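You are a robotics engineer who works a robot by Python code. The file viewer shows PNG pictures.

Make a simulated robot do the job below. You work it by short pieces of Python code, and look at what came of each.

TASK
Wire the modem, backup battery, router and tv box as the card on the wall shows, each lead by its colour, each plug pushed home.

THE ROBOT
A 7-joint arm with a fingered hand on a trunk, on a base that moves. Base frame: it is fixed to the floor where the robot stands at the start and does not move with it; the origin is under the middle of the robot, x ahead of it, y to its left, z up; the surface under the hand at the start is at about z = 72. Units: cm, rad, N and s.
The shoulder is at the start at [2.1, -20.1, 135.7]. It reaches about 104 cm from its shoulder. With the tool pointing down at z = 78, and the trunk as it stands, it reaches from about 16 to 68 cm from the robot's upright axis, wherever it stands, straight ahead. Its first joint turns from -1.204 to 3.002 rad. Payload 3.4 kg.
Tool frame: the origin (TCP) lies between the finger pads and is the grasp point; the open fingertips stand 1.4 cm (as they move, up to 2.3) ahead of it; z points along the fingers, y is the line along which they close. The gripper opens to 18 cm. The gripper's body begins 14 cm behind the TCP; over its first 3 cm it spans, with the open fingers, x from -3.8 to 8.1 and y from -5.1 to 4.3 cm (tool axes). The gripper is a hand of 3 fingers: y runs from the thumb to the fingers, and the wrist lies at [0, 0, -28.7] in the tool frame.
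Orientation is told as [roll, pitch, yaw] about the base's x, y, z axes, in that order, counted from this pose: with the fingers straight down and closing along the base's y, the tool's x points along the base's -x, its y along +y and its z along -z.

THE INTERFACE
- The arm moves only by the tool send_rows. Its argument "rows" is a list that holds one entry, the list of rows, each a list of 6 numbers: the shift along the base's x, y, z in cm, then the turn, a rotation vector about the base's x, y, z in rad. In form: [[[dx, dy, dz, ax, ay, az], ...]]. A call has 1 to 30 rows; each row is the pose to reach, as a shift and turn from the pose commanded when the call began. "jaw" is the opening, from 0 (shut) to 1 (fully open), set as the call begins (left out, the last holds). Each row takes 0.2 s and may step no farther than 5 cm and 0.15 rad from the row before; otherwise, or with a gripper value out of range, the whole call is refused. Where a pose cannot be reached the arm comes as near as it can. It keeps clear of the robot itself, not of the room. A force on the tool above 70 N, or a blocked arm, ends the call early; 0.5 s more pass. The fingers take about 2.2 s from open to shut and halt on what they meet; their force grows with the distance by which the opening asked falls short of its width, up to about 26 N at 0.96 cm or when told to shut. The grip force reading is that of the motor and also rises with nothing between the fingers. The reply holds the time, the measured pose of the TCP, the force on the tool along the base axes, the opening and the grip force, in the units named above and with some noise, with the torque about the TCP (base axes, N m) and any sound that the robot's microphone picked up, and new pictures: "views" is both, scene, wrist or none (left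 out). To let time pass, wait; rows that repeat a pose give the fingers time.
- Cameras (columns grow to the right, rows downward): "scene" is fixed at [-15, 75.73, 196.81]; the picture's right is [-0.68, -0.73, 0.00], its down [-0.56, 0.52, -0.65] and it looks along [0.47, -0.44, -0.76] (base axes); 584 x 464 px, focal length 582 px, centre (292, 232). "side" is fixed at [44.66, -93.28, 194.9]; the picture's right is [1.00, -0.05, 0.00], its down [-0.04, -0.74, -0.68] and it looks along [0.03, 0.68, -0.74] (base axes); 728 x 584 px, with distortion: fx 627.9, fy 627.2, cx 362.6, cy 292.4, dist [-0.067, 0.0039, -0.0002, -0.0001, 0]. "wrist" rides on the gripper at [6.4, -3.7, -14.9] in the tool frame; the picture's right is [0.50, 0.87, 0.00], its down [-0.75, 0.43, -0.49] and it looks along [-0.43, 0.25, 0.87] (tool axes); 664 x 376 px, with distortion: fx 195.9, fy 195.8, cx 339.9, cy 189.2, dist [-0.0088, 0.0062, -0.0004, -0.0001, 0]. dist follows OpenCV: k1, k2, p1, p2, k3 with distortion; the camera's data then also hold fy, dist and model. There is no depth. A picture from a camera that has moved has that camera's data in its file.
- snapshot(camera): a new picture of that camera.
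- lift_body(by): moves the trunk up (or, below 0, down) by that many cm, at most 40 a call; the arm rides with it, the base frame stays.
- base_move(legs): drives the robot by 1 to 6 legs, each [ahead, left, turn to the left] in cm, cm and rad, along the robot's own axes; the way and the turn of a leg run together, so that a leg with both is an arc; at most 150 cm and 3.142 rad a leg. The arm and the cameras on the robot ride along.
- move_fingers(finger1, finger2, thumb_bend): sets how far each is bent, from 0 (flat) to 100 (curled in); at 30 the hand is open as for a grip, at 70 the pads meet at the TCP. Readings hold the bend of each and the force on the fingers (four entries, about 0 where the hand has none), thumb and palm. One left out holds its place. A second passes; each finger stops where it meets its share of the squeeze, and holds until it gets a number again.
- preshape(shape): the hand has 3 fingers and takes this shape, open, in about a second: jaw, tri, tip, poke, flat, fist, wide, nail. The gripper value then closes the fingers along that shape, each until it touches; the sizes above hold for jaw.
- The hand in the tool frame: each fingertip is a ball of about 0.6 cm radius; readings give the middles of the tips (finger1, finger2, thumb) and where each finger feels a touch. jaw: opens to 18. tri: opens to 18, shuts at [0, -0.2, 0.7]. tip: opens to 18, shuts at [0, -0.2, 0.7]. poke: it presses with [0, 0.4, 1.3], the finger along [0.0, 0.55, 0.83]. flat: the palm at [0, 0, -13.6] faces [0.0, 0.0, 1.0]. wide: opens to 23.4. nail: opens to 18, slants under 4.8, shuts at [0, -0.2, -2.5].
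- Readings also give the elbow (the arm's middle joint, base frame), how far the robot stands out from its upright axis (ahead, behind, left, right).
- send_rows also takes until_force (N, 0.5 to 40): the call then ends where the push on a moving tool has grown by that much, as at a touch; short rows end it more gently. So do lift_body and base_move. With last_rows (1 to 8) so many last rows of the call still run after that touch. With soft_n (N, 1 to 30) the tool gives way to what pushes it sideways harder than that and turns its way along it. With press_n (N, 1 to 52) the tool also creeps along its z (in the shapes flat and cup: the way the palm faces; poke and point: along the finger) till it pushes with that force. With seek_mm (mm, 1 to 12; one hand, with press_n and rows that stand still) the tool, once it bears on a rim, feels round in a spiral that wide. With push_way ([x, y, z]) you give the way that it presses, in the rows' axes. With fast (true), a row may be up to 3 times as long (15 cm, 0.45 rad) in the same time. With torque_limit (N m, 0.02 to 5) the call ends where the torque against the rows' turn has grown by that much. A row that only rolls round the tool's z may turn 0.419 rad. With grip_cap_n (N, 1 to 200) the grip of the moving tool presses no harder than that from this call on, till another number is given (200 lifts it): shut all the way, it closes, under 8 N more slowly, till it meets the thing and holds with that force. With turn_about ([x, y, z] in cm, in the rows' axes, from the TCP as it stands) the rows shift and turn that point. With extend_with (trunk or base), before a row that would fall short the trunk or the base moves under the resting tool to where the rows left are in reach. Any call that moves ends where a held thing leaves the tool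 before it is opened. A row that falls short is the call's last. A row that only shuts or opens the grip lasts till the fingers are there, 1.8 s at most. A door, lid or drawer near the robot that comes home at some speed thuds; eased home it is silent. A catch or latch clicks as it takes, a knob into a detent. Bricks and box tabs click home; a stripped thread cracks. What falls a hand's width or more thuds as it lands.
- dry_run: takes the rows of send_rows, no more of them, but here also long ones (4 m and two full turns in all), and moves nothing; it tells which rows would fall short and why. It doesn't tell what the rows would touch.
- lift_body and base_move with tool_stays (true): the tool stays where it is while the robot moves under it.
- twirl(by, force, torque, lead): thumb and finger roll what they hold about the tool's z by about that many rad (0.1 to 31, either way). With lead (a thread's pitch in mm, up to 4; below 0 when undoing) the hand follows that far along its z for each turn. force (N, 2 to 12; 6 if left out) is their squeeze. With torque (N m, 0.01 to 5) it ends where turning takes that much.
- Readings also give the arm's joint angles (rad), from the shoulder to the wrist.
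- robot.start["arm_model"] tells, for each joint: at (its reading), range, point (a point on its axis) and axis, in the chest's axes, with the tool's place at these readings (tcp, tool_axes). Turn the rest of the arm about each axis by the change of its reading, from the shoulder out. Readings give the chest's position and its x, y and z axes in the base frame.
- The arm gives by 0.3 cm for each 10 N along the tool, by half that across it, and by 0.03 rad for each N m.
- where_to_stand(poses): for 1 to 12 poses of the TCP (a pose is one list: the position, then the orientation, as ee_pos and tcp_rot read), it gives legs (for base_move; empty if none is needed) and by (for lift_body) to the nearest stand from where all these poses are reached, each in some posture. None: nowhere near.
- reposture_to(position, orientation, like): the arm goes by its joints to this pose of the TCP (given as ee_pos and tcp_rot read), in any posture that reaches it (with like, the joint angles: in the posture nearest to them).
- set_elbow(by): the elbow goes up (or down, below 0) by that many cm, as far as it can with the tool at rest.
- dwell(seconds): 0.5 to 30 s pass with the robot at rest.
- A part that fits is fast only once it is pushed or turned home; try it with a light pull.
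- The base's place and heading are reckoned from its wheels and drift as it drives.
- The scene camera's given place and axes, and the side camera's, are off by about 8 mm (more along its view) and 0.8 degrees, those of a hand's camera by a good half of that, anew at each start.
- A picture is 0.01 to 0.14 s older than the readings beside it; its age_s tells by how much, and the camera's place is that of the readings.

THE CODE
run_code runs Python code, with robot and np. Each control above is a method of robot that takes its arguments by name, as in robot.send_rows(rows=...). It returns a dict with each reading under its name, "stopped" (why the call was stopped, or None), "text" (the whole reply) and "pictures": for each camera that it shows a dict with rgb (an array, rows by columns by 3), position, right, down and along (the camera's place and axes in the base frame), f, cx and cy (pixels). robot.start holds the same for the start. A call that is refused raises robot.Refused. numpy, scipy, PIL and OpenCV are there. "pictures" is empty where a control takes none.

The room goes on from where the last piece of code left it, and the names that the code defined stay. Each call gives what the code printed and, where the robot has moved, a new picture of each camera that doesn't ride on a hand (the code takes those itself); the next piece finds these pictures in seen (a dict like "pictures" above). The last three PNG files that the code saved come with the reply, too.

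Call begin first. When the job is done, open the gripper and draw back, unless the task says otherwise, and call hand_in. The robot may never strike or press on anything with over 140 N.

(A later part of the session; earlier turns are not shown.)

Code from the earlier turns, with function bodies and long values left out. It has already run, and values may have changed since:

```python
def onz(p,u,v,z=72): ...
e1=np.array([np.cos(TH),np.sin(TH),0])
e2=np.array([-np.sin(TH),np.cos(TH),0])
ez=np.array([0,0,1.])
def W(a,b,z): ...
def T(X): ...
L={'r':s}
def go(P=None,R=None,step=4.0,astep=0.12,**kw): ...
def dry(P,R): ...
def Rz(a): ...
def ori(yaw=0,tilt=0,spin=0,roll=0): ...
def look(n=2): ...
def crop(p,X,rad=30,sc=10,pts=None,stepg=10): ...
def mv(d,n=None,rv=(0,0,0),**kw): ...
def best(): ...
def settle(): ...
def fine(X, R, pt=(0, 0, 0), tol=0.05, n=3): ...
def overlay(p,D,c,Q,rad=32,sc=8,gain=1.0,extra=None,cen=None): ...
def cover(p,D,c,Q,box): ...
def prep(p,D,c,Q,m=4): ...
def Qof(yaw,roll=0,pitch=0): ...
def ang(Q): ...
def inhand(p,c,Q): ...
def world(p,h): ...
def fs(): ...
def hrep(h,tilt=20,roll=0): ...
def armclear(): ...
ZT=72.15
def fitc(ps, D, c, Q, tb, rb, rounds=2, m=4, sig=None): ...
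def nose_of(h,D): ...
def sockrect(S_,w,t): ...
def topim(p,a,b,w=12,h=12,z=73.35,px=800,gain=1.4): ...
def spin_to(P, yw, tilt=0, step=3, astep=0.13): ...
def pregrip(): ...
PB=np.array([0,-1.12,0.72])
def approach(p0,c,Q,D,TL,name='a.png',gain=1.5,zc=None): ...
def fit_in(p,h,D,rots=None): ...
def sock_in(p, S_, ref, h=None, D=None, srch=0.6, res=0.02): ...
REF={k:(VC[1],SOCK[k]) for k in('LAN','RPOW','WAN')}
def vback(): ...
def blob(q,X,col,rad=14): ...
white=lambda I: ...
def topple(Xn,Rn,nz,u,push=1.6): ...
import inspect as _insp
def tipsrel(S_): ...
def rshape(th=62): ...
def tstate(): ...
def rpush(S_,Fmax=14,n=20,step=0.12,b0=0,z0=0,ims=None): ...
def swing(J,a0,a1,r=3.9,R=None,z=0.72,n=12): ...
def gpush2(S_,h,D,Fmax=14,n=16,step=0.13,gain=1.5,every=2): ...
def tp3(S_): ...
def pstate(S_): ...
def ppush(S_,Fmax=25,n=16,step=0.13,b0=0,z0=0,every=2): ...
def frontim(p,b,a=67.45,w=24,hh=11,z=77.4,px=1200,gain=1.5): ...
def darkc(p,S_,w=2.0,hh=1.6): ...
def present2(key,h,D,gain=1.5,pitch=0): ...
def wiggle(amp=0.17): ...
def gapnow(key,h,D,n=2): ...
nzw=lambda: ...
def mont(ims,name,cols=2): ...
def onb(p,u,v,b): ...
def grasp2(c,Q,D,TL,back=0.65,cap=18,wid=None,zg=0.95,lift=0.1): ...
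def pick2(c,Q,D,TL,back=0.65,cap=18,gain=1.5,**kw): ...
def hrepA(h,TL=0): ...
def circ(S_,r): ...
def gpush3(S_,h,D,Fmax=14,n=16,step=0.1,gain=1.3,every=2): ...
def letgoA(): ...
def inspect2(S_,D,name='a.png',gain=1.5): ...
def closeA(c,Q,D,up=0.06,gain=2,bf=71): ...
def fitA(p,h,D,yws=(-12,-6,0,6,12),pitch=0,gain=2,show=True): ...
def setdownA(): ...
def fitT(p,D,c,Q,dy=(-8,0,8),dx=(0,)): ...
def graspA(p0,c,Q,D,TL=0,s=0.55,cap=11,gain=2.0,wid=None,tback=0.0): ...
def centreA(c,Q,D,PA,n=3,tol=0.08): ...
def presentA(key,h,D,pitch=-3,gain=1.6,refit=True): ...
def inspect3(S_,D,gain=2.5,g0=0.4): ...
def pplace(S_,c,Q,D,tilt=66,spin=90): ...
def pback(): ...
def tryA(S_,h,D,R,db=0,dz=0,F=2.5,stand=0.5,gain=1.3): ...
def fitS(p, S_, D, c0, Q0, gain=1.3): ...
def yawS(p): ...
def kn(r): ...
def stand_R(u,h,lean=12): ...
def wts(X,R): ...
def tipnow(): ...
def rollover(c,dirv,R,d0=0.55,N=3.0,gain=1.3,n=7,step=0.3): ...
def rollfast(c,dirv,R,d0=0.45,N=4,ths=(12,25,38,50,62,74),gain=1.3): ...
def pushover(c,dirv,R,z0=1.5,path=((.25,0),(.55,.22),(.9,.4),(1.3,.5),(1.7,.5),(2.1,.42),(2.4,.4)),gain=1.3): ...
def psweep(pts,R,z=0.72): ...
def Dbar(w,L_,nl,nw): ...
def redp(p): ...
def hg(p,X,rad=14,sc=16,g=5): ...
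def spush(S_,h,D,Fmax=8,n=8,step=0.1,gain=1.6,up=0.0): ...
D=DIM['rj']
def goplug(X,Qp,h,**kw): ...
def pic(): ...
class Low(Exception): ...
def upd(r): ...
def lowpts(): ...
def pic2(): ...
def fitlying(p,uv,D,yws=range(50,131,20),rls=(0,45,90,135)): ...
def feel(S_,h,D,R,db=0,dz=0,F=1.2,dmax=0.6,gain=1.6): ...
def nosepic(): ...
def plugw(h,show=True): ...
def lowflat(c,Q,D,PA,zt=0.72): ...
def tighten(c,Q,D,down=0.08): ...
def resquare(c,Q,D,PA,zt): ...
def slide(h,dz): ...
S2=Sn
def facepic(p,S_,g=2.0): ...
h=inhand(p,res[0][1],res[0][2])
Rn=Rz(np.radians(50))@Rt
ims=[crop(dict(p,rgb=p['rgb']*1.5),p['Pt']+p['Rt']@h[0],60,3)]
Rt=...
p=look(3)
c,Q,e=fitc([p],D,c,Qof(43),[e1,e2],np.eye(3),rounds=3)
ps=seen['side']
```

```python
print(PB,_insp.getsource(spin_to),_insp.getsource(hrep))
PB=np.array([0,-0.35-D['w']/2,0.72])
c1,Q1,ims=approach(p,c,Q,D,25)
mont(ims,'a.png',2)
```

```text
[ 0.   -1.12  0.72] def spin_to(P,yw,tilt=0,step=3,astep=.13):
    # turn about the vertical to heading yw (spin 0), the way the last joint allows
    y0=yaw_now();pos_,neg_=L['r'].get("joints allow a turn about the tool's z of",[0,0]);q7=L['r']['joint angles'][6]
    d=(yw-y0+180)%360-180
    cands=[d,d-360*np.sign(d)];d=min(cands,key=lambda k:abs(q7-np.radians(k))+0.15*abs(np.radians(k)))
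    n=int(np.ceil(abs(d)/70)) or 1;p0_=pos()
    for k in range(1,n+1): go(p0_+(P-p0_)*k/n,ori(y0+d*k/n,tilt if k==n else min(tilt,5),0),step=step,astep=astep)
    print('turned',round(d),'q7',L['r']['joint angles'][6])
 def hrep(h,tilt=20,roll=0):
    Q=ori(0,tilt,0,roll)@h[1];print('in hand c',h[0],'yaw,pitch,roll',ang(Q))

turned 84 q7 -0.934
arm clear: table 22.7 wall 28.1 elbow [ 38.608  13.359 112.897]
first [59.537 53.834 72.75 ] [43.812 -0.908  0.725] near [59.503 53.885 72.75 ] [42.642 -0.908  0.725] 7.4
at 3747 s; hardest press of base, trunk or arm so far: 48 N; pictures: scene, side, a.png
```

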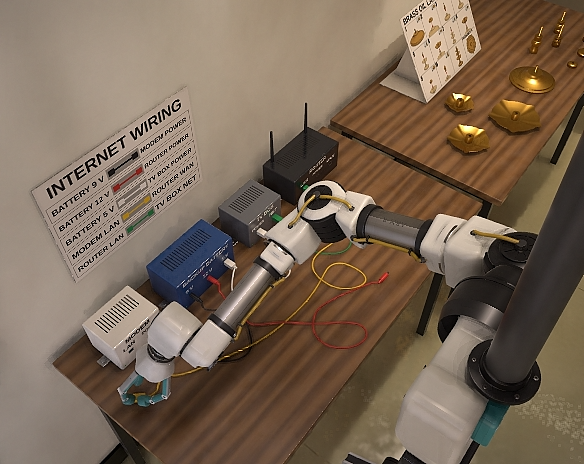

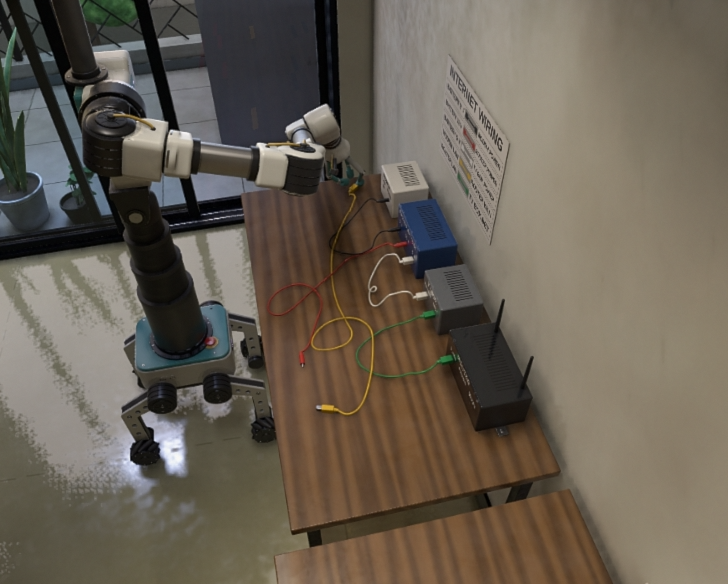

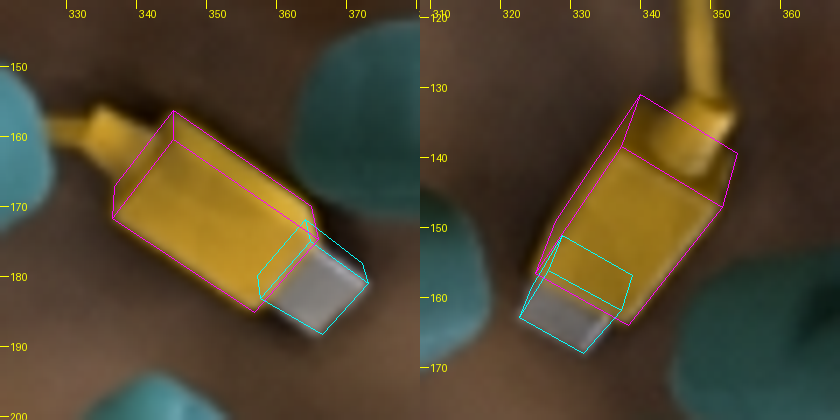

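```python
TL=22
h0,h,ims=pick2(c1,Qof(43),D,TL,back=0.55,cap=20)
mont(ims,'a.png',2)
```

```text
touch at 0.79 [0.7, 0.1, 0.0, 0.0, 0.0, 0.0] [[0.7, 0.36, 0.69], [-0.82, 0.36, 0.81], [-0.03, -3.07, 0.73]]
at grasp [ 0.115 -0.028 -0.352]
ff [0.1, 0.0, 0.0] gf 0.1 tips [[0.62, 0.45, 0.71], [-0.82, 0.36, 0.81], [-0.03, -3.07, 0.73]] touch None F [-0.118 -0.274 -0.21 ]
seen at [-0.025 -0.221  0.   ] [45.166  0.     0.   ]
ff [5.3, 5.9, 0.0] gf 10.1 tips [[0.62, 0.31, 0.71], [-0.58, 0.4, 0.59], [0.05, -2.14, 0.98]] touch [[0.54, -0.13, 0.85], [-0.6, 0.0, 0.92], [-0.05, -1.71, 0.97]] F [-0.671  0.877  2.04 ]
in hand c [-0.319 -0.826  1.206] yaw,pitch,roll [ 3.339 -0.099  0.137]
ff [4.7, 5.4, 0.0] gf 9.7 tips [[0.62, 0.31, 0.71], [-0.42, 0.41, 0.57], [0.05, -2.14, 0.98]] touch [[0.57, -0.14, 0.87], [-0.48, -0.17, 0.71], [0.04, -1.78, 0.97]] F [ 0.269  0.146 -0.36 ]
in hand c [-0.313 -0.862  1.215] yaw,pitch,roll [ 4.843 -4.566  3.686]
at 3770 s; hardest press of base, trunk or arm so far: 48 N; pictures: scene, side, a.png
```

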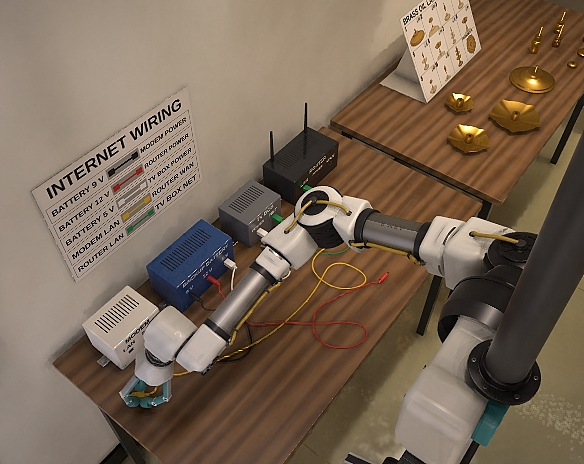

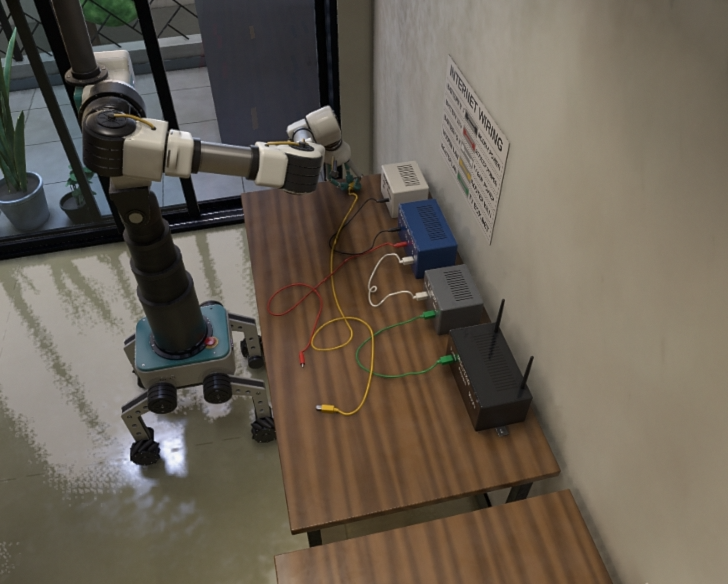

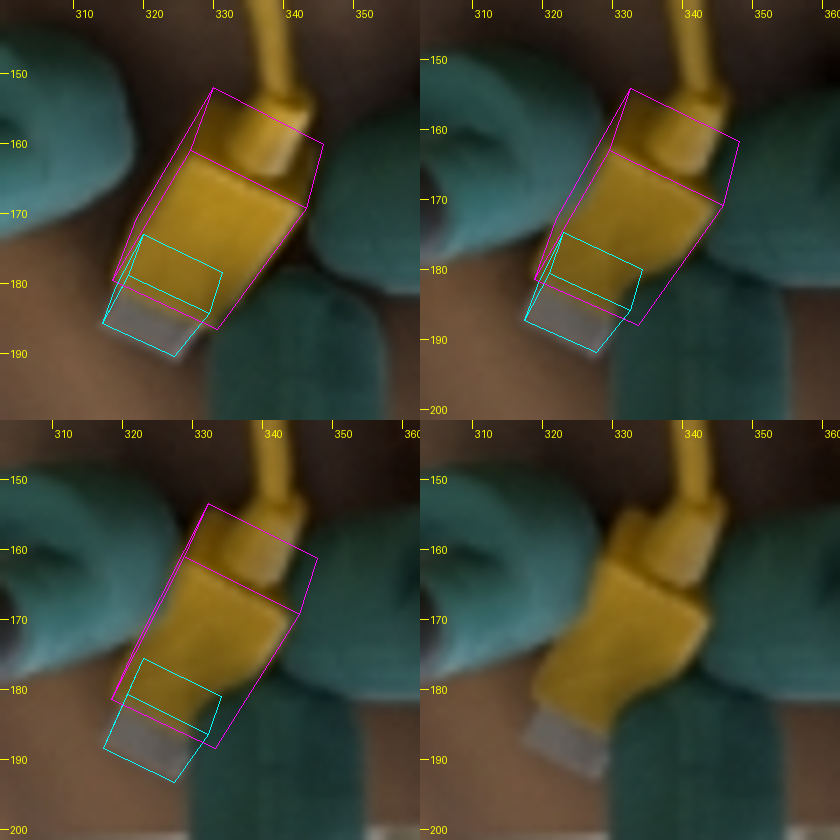

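```python
def plugB(h,gain=1.6):
    p=look(4);cw,Qw=world(p,h);u=np.array(p['along']);cw,Qw,e=fitc([p],D,cw,Qw,[p['Rt'][:,1],np.cross(p['Rt'][:,1],Qw[:,2])],np.eye(3));hh=inhand(p,cw,Qw)
    print('world ypr',np.round(ang(Qw),1),'nose',np.round(T(cw+Qw[:,0]*(D['L']/2+D['nl'])-S2),2),round(e,1),'in hand',hh[0]);L['pw']=p
    return hh,overlay(p,D,cw,Qw,30,7,gain,[sockrect(S2,D['nw']+.1,D['nt']+.1)])
mv(ez*2.5,5)
R=Qof(0,0,0)@h[1].T;nz=nose_of(h,D)
go(S2-e1*4.0-R@nz,R,step=1,astep=0.07);settle();fs();armclear();print(L['r']['joint angles'])
hh,im=plugB(h)
mont([im,crop(dict(L['pw'],rgb=L['pw']['rgb']*1.8),S2-e1*4,40,5)],'a.png',2)
```

```text
ff [5.0, 5.4, 0.0] gf 10.4 tips [[0.62, 0.31, 0.71], [-0.42, 0.41, 0.57], [0.05, -2.14, 0.98]] touch [[0.57, -0.11, 0.89], [-0.52, -0.08, 0.7], [0.07, -1.81, 0.93]] F [-0.258 -0.026 -0.06 ]
arm clear: table 25.2 wall 26.1 elbow [ 38.385  18.717 112.682]
[1.316, -0.017, -1.787, 1.382, 0.991, -1.388, 0.037]
world ypr [-3.4  2.9 -1.1] nose [-4.15 -0.33 -0.11] 14.7 in hand [-0.245 -0.985  1.193]
at 3776 s; hardest press of base, trunk or arm so far: 48 N; pictures: scene, side, a.png
```

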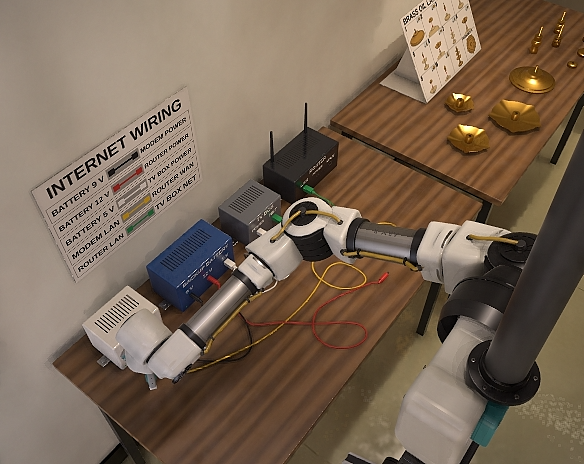

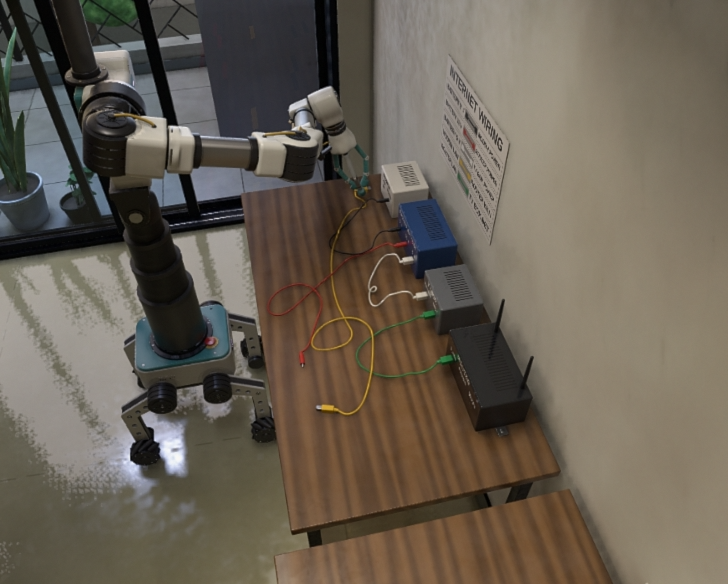

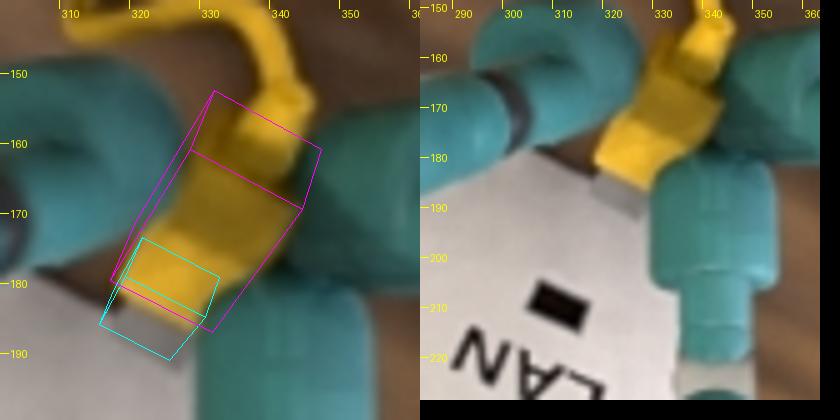

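```python
go(S2-e1*1.6-R@nz,R,step=0.7);print(fine(S2-e1*1.0,R,nz));armclear()
p=look(4); Sn,sc=sock_in(p,S2,REF['MLAN'],h,D);print(T(Sn-S2),sc);fs()
mont([overlay(p,D,*world(p,h),24,9,1.6,[sockrect(Sn,D['nw']+.1,D['nt']+.1)],Sn-e1*1.5),crop(dict(p,rgb=p['rgb']*2),Sn-e1*1.5,24,9),facepic(p,Sn)],'a.png',3)
```

```text
[-0.017  0.18   0.112]
arm clear: table 25.2 wall 23.2 elbow [ 38.366  20.577 113.29 ]
[ 0.   -0.06  0.1 ] 0.9394336
ff [4.8, 5.4, 0.1] gf 9.9 tips [[0.62, 0.31, 0.71], [-0.42, 0.41, 0.57], [0.05, -2.14, 0.98]] touch [[0.65, -0.13, 0.92], [-0.48, -0.08, 0.71], [0.05, -1.75, 0.97]] F [ 0.483  0.211 -0.35 ]
at 3782 s; hardest press of base, trunk or arm so far: 48 N; pictures: scene, side, a.png
```

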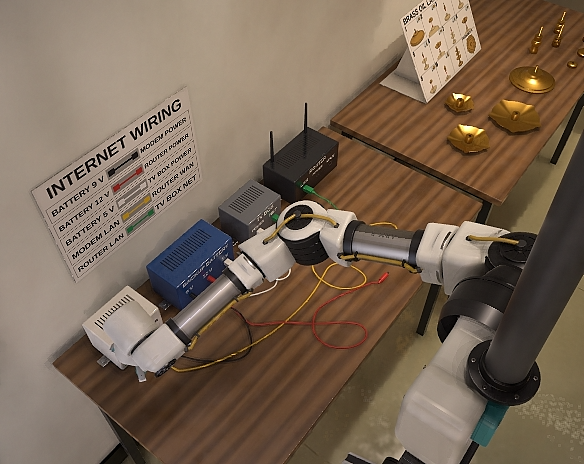

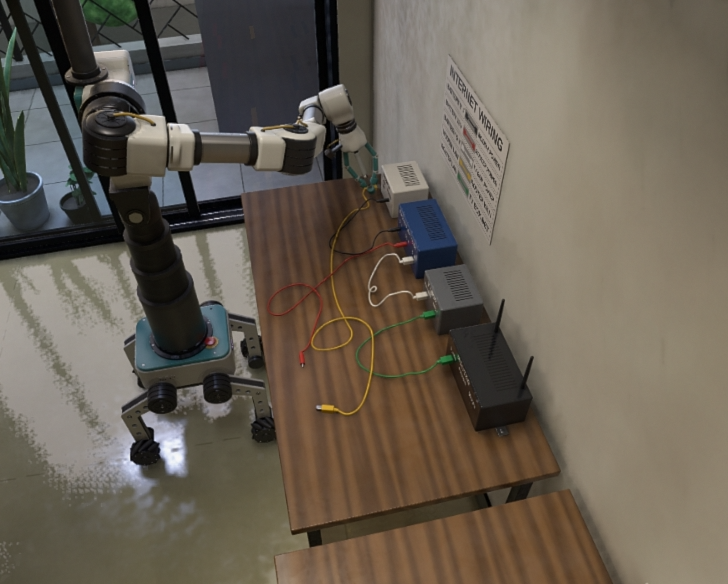

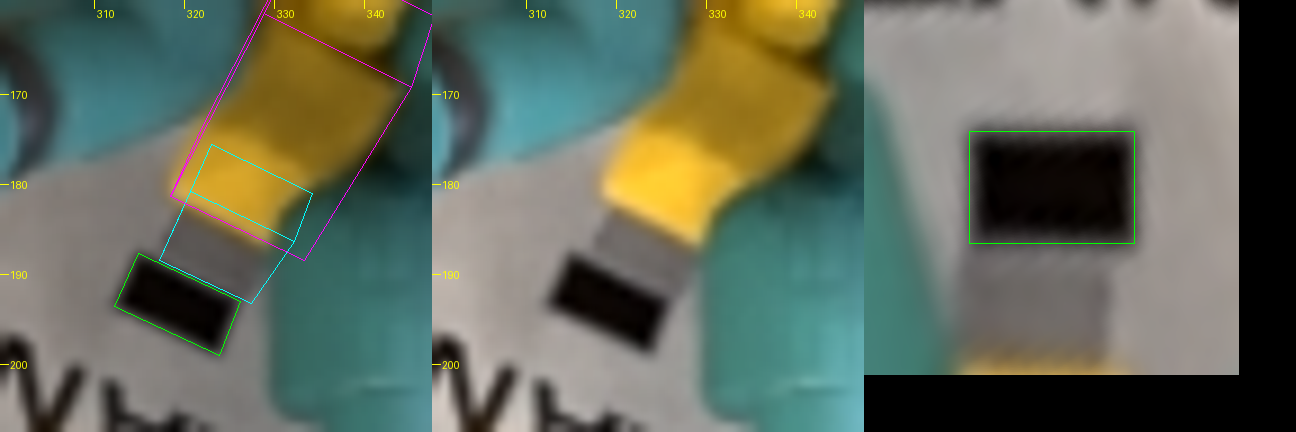

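```python
S2=Sn
ims=feel(S2,h,D,R,0.0,0.0,F=1.5,dmax=0.5)
p=look(4)
mont(ims+[facepic(p,S2)],'a.png',3)
```

```text
[-0.36  0.12  0.02] [-0.1  0.2 -0.1] [4.8, 5.5] 9.4 
[-0.28  0.15 -0.05] [-0.  -0.2  0. ] [4.8, 5.4] 9.4 
[-0.09 -0.02  0.04] [ 0.5 -0.1 -0.2] [4.9, 5.4] 9.4 
[-0.03 -0.07  0.07] [-0.4 -0.2  0. ] [4.9, 5.5] 9.4 
[ 0.12  0.01 -0.01] [-0.1 -0.3 -0.5] [4.9, 5.4] 9.3 
[ 0.15  0.03 -0.02] [-0.9 -0.1  0.4] [4.8, 5.8] 9.5 
[ 0.22  0.06 -0.04] [-3.5 -0.2 -0.4] [3.5, 5.9] 6.6 
ff [5.2, 5.9, 0.1] gf 10.2 tips [[0.73, 0.26, 0.77], [-0.45, 0.31, 0.81], [-0.01, -2.18, 0.91]] touch [[0.58, -0.11, 0.72], [-0.57, -0.05, 0.78], [-0.04, -1.69, 1.06]] F [-2.558  0.584 -0.39 ]
at 3796 s; hardest press of base, trunk or arm so far: 48 N; pictures: scene, side, a.png
```

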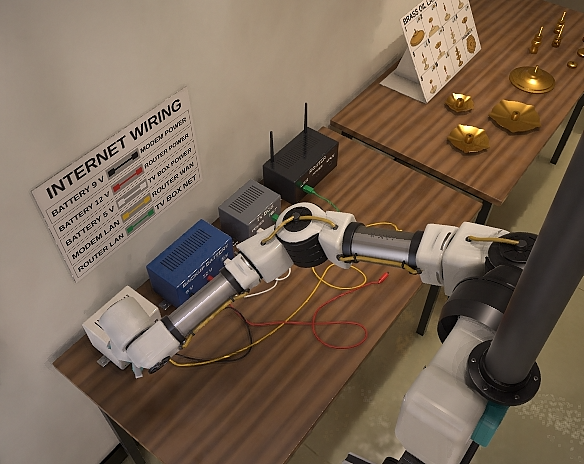

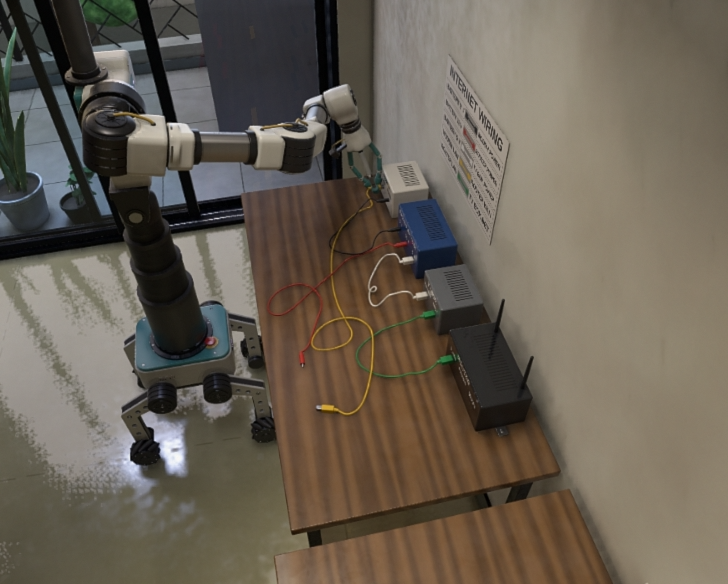

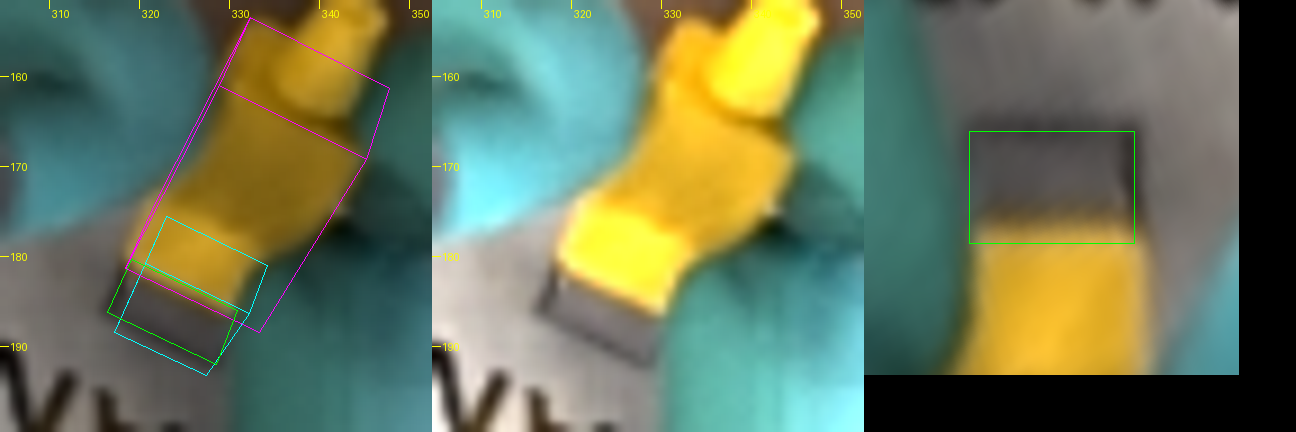

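```python
ims=gpush3(S2,h,D,Fmax=13,n=10);fs()
p=look(4)
mont(ims[-3:]+[crop(dict(p,rgb=p['rgb']*2.5),S2-e1*1.5,24,8),facepic(p,S2)],'a.png',3)
```

```text
KNUCKLE [[0.51, 0.2, 0.81], [-4.04, 2.27, -3.37], [0.0, -1.52, 0.91]] [2.8, 9.2, 0.0, 0.0, 6.2, 0.0]
ff [5.4, 3.6, 0.1] gf 8.9 tips [[0.91, 0.3, 0.87], [-0.83, 0.52, 0.61], [0.04, -1.98, 1.01]] touch [[0.8, -0.2, 0.86], [-0.73, 0.13, 1.06], [0.12, -1.74, 1.02]] F [-0.282  0.069 -0.05 ]
ff [5.4, 3.6, 0.1] gf 8.9 tips [[0.91, 0.3, 0.87], [-0.83, 0.52, 0.61], [0.04, -1.98, 1.01]] touch [[0.8, -0.2, 0.86], [-0.73, 0.13, 1.06], [0.12, -1.74, 1.02]] F [-0.282  0.069 -0.05 ]
at 3799 s; hardest press of base, trunk or arm so far: 48 N; pictures: scene, side, a.png
```

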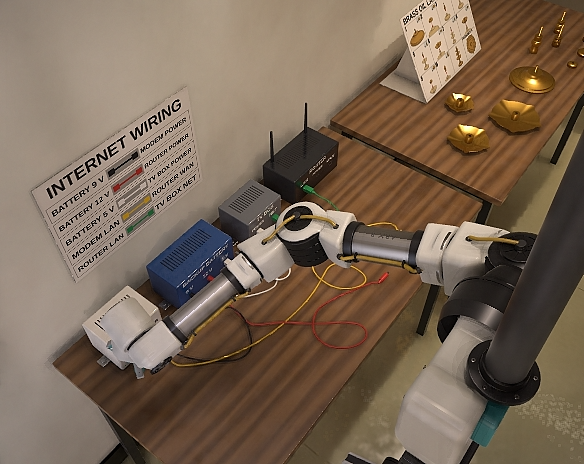

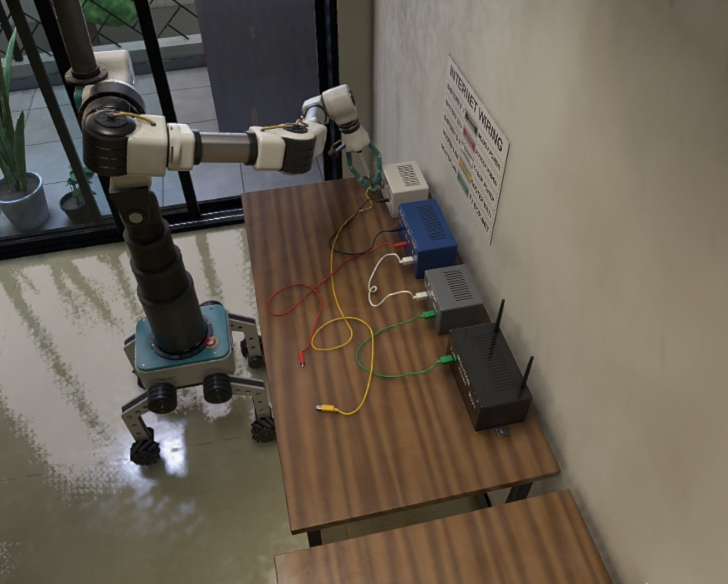

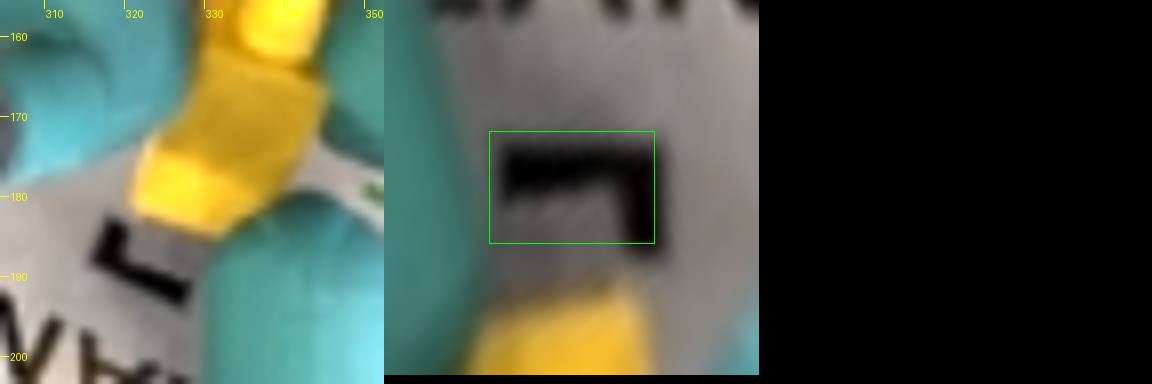

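```python
mv(-e1*5.0,8);settle();fs()
p=look(4);cw,Qw=world(p,h)
res=[]
for pt in (-5,3,10):
    c_,Q_,e=fitc([p],D,cw,Qof(3,0,pt),[p['Rt'][:,1],np.cross(p['Rt'][:,1],Qw[:,2])],np.eye(3),rounds=3);res.append((e,c_,Q_));print(round(e,1),inhand(p,c_,Q_)[0],ang(Q_))
res.sort(key=lambda k:k[0])
mont([overlay(p,D,res[0][1],res[0][2],24,9,1.6),crop(dict(p,rgb=p['rgb']*2),res[0][1],24,9)],'a.png',2)
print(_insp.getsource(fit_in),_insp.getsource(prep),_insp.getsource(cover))
```

```text
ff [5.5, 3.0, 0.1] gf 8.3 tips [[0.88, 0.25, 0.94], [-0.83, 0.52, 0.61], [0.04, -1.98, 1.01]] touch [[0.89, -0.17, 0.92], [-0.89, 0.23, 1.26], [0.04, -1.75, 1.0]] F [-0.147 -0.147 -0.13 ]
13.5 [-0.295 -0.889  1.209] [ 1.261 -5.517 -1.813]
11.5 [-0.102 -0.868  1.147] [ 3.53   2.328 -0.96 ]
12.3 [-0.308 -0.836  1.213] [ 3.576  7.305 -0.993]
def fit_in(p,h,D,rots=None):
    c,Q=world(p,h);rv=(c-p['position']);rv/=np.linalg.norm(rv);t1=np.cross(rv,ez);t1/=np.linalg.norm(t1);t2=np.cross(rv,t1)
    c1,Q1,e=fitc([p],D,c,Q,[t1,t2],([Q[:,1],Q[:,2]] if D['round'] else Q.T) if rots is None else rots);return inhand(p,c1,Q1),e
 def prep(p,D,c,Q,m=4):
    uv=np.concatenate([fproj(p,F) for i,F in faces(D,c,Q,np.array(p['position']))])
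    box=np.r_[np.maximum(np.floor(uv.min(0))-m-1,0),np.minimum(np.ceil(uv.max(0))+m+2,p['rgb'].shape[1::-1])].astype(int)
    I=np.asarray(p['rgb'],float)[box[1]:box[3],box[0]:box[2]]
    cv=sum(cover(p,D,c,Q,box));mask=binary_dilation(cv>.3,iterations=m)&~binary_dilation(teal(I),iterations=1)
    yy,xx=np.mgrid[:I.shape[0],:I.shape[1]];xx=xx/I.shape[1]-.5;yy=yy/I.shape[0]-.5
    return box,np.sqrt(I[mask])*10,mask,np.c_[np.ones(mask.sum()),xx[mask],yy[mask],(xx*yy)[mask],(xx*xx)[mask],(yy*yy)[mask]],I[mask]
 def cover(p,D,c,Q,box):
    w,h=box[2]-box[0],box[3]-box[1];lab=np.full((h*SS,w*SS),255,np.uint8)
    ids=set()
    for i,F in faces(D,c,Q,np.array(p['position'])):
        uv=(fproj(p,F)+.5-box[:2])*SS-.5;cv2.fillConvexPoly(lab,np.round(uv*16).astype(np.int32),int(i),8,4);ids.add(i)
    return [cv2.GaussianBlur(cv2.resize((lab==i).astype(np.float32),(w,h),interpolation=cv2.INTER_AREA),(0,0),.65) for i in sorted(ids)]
at 3803 s; hardest press of base, trunk or arm so far: 48 N; pictures: scene, side, a.png
```

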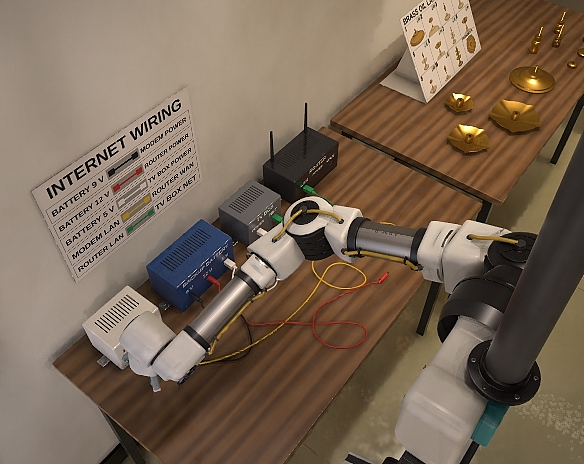

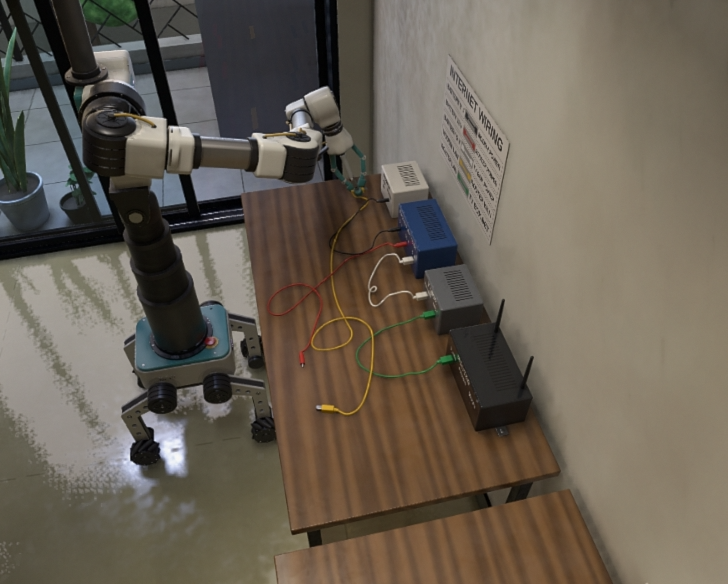

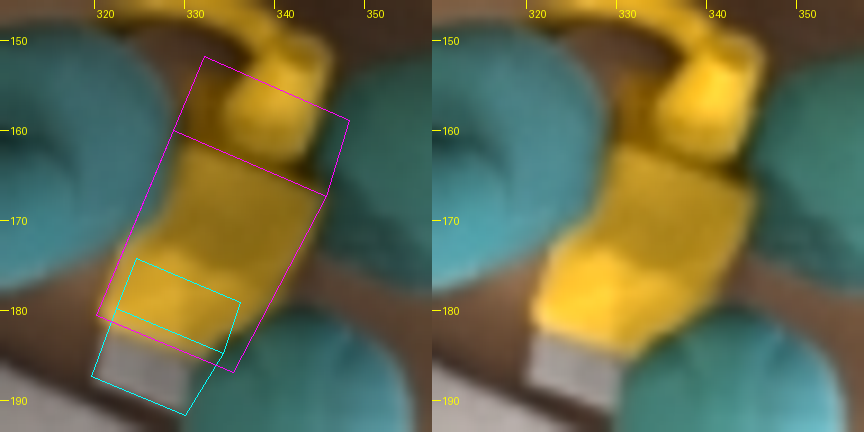

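```python
h=inhand(p,res[0][1],res[0][2]);h_=h
Rn=Qof(35,0,0)@h[1].T
go(W(59.0,52.8,ZT+2.2)-Rn@h[0],Rn,step=0.7,astep=0.07);settle();fs()
go(W(59.5,53.3,ZT+1.2)-Rn@h[0],Rn,step=0.4);settle()
for k in range(10):
    mv(-ez*0.12,1);r=upd(robot.dwell(seconds=0.5));P,Rt=best();z=T(P+Rt@h[0])[2]-ZT;print(round(z,2),np.round(r['mean force'],1))
    if r['mean force'][2]>1.0 or z<0.5: break
p=look(2);ims=[crop(dict(p,rgb=p['rgb']*1.5),p['Pt']+p['Rt']@h[0],30,7)]
upd(robot.move_fingers(thumb_bend=62));settle();fs();upd(robot.move_fingers(thumb_bend=59,finger1=67,finger2=67));settle();fs()
mv(ez*2.5,5);pregrip();p=look(3)
c,Q,e=fitc([p],D,W(59.5,53.3,ZT+.6),Qof(35),[e1,e2],np.eye(3),rounds=3);print(T(c),ang(Q),e)
mont(ims+[overlay(p,D,c,Q,30,7,1.8)],'a.png',2)
```

```text
ff [5.5, 3.1, 0.1] gf 8.9 tips [[0.88, 0.25, 0.94], [-0.83, 0.52, 0.61], [0.04, -1.98, 1.01]] touch [[0.81, -0.29, 0.93], [-0.94, 0.12, 1.15], [0.06, -1.71, 0.96]] F [ 0.089 -0.015  0.28 ]
1.13 [-0.4 -0.  -0.2]
0.95 [ 0.   0.1 -0. ]
0.94 [ 0.2  0.1 -0.2]
0.79 [ 0.  -0.2 -0.7]
0.75 [ 0.8 -0.5  1.6]
ff [0.1, 0.1, 0.0] gf 0.3 tips [[0.62, 0.28, 0.66], [-1.15, -0.08, 0.45], [0.03, -2.53, 0.83]] touch None F [-0.067  0.143 -0.28 ]
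ff [0.1, 0.0, 0.1] gf 0.2 tips [[1.12, 0.59, 0.64], [-1.15, 0.68, 0.75], [-0.01, -3.14, 0.78]] touch None F [0.288 0.082 0.01 ]
[59.832 52.968 72.75 ] [23.396 -2.991 -1.572] 7.73535092035144
at 3821 s; hardest press of base, trunk or arm so far: 48 N; pictures: scene, side, a.png
```

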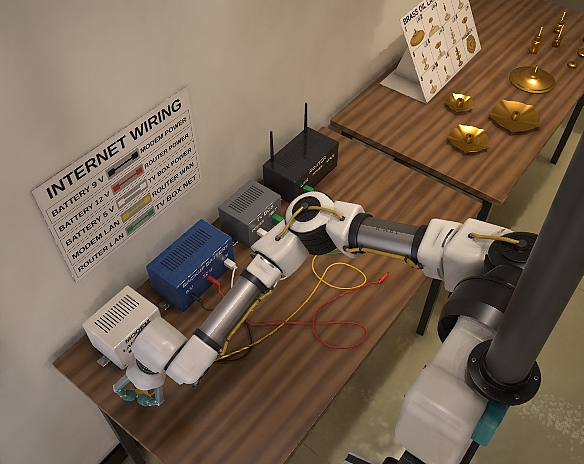

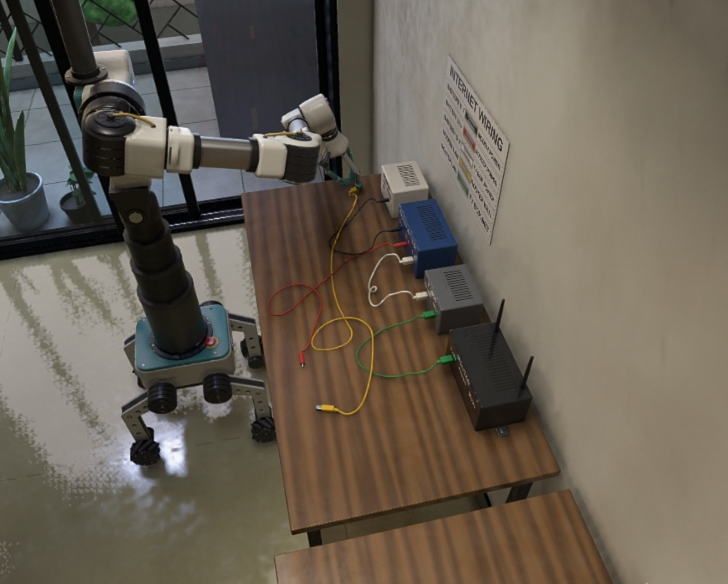

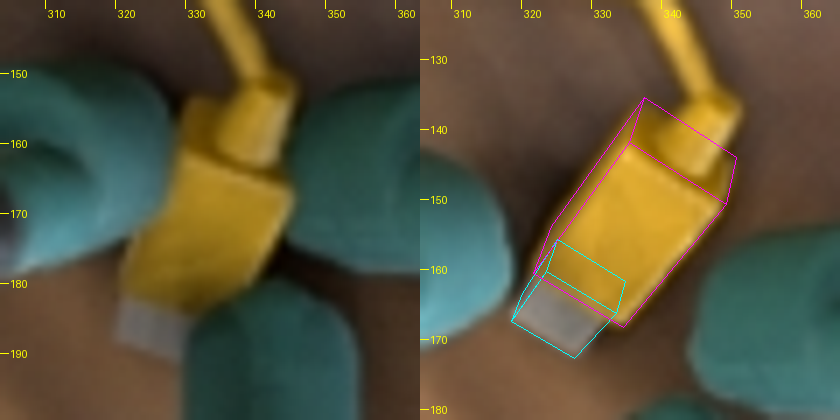

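```python
c1,Q1,e=fitc([p],D,c,Qof(ang(Q)[0]),[e1,e2],[ez]);print(T(c1),ang(Q1))
TL=23
h0,h,ims=pick2(c1,Q1,D,TL,back=0.75,cap=22,lift=0.08)
mont(ims,'a.png',2)
```

```text
[59.807 52.962 72.75 ] [23.856  0.     0.   ]
touch at 0.91 [0.3, 0.1, 0.0, 0.1, 0.1, 0.0] [[0.66, 0.43, 0.77], [-0.78, 0.42, 0.66], [-0.01, -3.14, 0.78]]
at grasp [-0.003  0.036 -0.19 ]
ff [0.1, 0.0, 0.1] gf 0.1 tips [[0.66, 0.43, 0.77], [-0.78, 0.42, 0.66], [-0.01, -3.14, 0.78]] touch None F [-0.392 -0.328  0.24 ]
seen at [ 0.007 -0.037  0.   ] [22.518  0.     0.   ]
ff [6.2, 6.3, 0.1] gf 11.7 tips [[0.56, 0.24, 0.67], [-0.57, 0.08, 0.77], [-0.02, -2.18, 1.0]] touch [[0.59, -0.19, 0.93], [-0.58, -0.39, 0.93], [-0.12, -1.89, 1.03]] F [-0.638  0.536  1.71 ]
in hand c [-0.607 -1.032  1.469] yaw,pitch,roll [ 0.82  -0.148 -0.308]
ff [5.9, 5.7, 0.0] gf 11.1 tips [[0.67, 0.06, 0.64], [-0.57, 0.08, 0.77], [0.04, -2.31, 0.94]] touch [[0.58, -0.36, 0.82], [-0.57, -0.29, 0.81], [0.03, -1.88, 1.02]] F [-0.243 -0.171 -0.19 ]
in hand c [-0.605 -1.051  1.473] yaw,pitch,roll [ 2.08  -2.394  6.709]
at 3840 s; hardest press of base, trunk or arm so far: 48 N; pictures: scene, side, a.png
```

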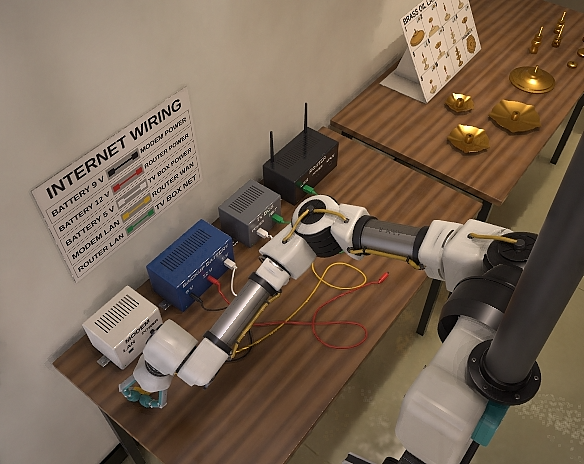

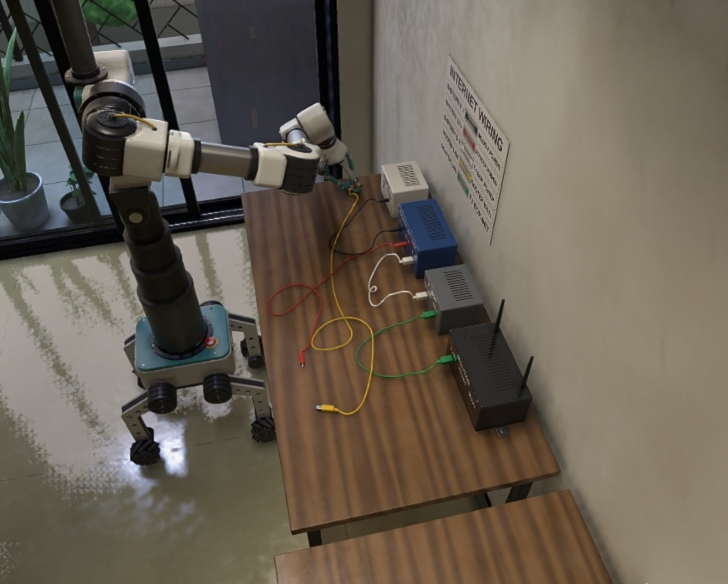

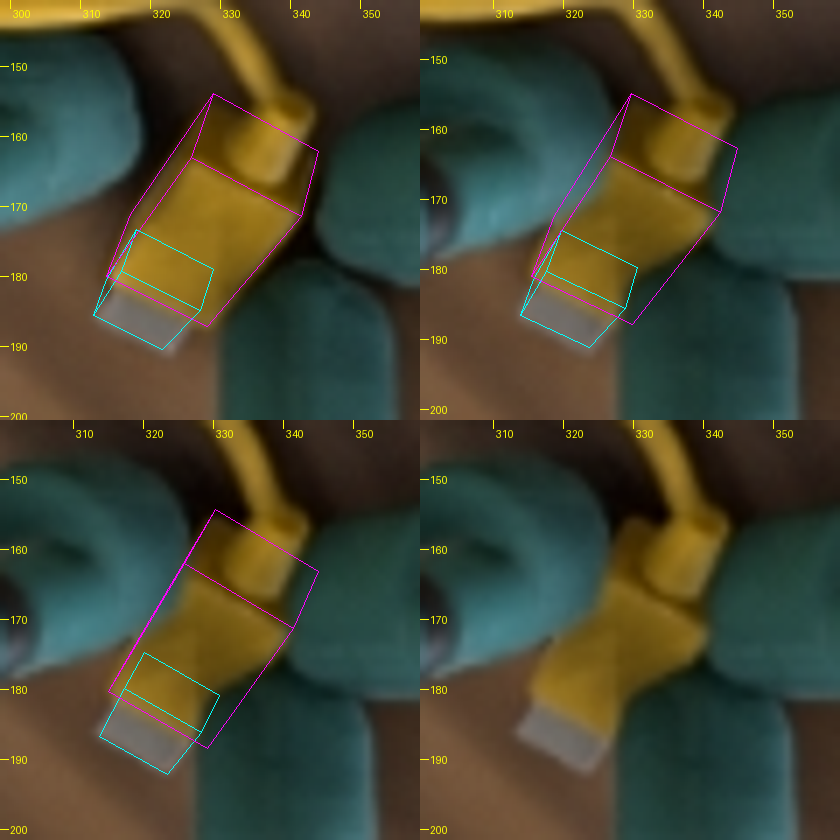

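```python
mv(ez*2.5,5)
R=Qof(0,1.5,-2)@h[1].T;nz=nose_of(h,D)
go(S2-e1*4.0-R@nz,R,step=1,astep=0.07);settle();fs()
go(S2-e1*1.6-R@nz,R,step=0.7);print(fine(S2-e1*1.0,R,nz));armclear()
p=look(4); Sn,sc=sock_in(p,S2,REF['MLAN'],h,D);print(T(Sn-S2),sc);fs()
mont([overlay(p,D,*world(p,h),24,9,1.6,[sockrect(Sn,D['nw']+.1,D['nt']+.1)],Sn-e1*1.5),crop(dict(p,rgb=p['rgb']*2),Sn-e1*1.5,24,9),facepic(p,Sn)],'a.png',3)
```

```text
ff [5.9, 5.7, 0.0] gf 10.9 tips [[0.67, 0.06, 0.64], [-0.57, 0.08, 0.77], [0.04, -2.31, 0.94]] touch [[0.6, -0.29, 0.84], [-0.54, -0.34, 0.81], [0.0, -1.83, 0.98]] F [ 0.017 -0.135 -0.06 ]
[0.021 0.087 0.008]
arm clear: table 23.7 wall 25.9 elbow [ 38.326  19.316 112.736]
[ 0.   -0.02 -0.06] 0.9531306
ff [5.9, 5.7, 0.0] gf 11.0 tips [[0.67, 0.06, 0.64], [-0.57, 0.08, 0.77], [0.04, -2.31, 0.94]] touch [[0.61, -0.32, 0.77], [-0.59, -0.26, 0.77], [-0.02, -1.84, 0.94]] F [0.125 0.019 0.13 ]
at 3849 s; hardest press of base, trunk or arm so far: 48 N; pictures: scene, side, a.png
```

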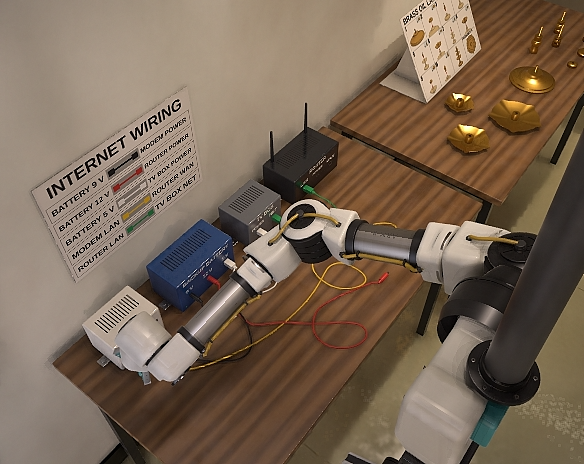

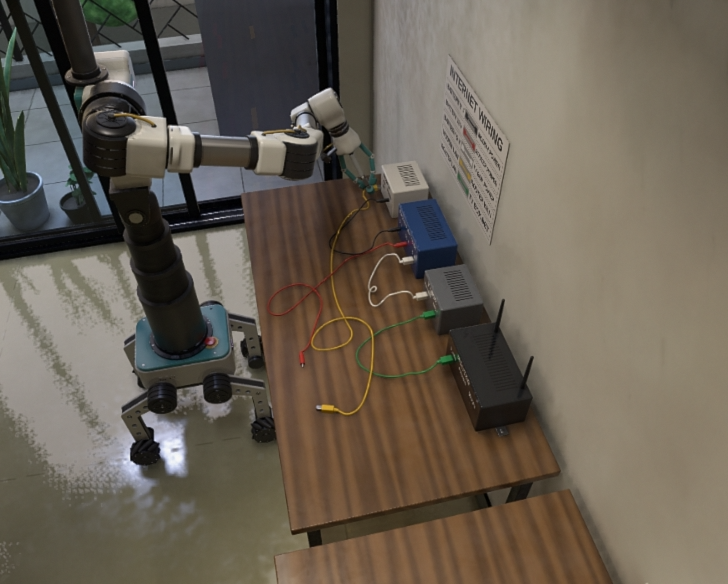

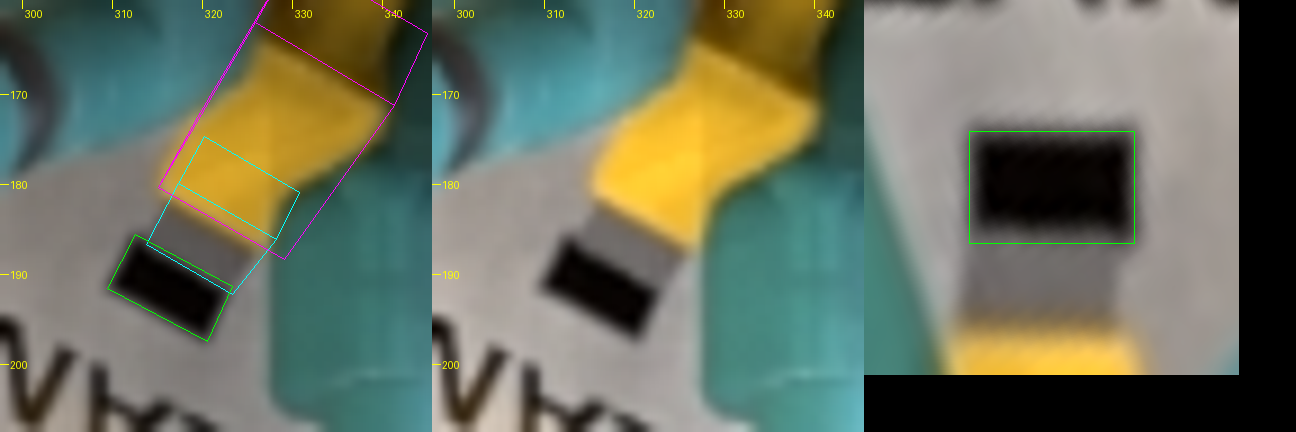

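```python
S2=Sn
ims=feel(S2,h,D,R,0.0,-0.04,F=1.5,dmax=0.6)
p=look(4)
mont(ims+[facepic(p,S2)],'a.png',3)
```

```text
[-0.46  0.02 -0.09] [-0.2  0.  -0.4] [6.0, 5.7] 11.1 
[-0.19  0.02  0.07] [ 0.4 -0.  -0.4] [6.0, 5.7] 11.1 
[-0.06  0.05  0.06] [-0.1  0.2 -0. ] [6.0, 5.7] 11.1 
[-0.02  0.06  0.14] [-0.2 -0.2 -0. ] [6.1, 5.7] 11.1 
[0.03 0.07 0.12] [-0.6 -0.2 -0.2] [6.0, 5.7] 11.2 
[ 0.17  0.04 -0.01] [-1.5  0.1  0.2] [6.1, 5.9] 11.2 
ff [6.1, 5.9, 0.0] gf 11.7 tips [[0.67, 0.06, 0.64], [-0.57, 0.08, 0.77], [0.04, -2.31, 0.94]] touch [[0.63, -0.32, 0.9], [-0.6, -0.27, 0.9], [0.08, -1.95, 1.08]] F [-2.092 -0.065  0.02 ]
at 3862 s; hardest press of base, trunk or arm so far: 48 N; pictures: scene, side, a.png
```

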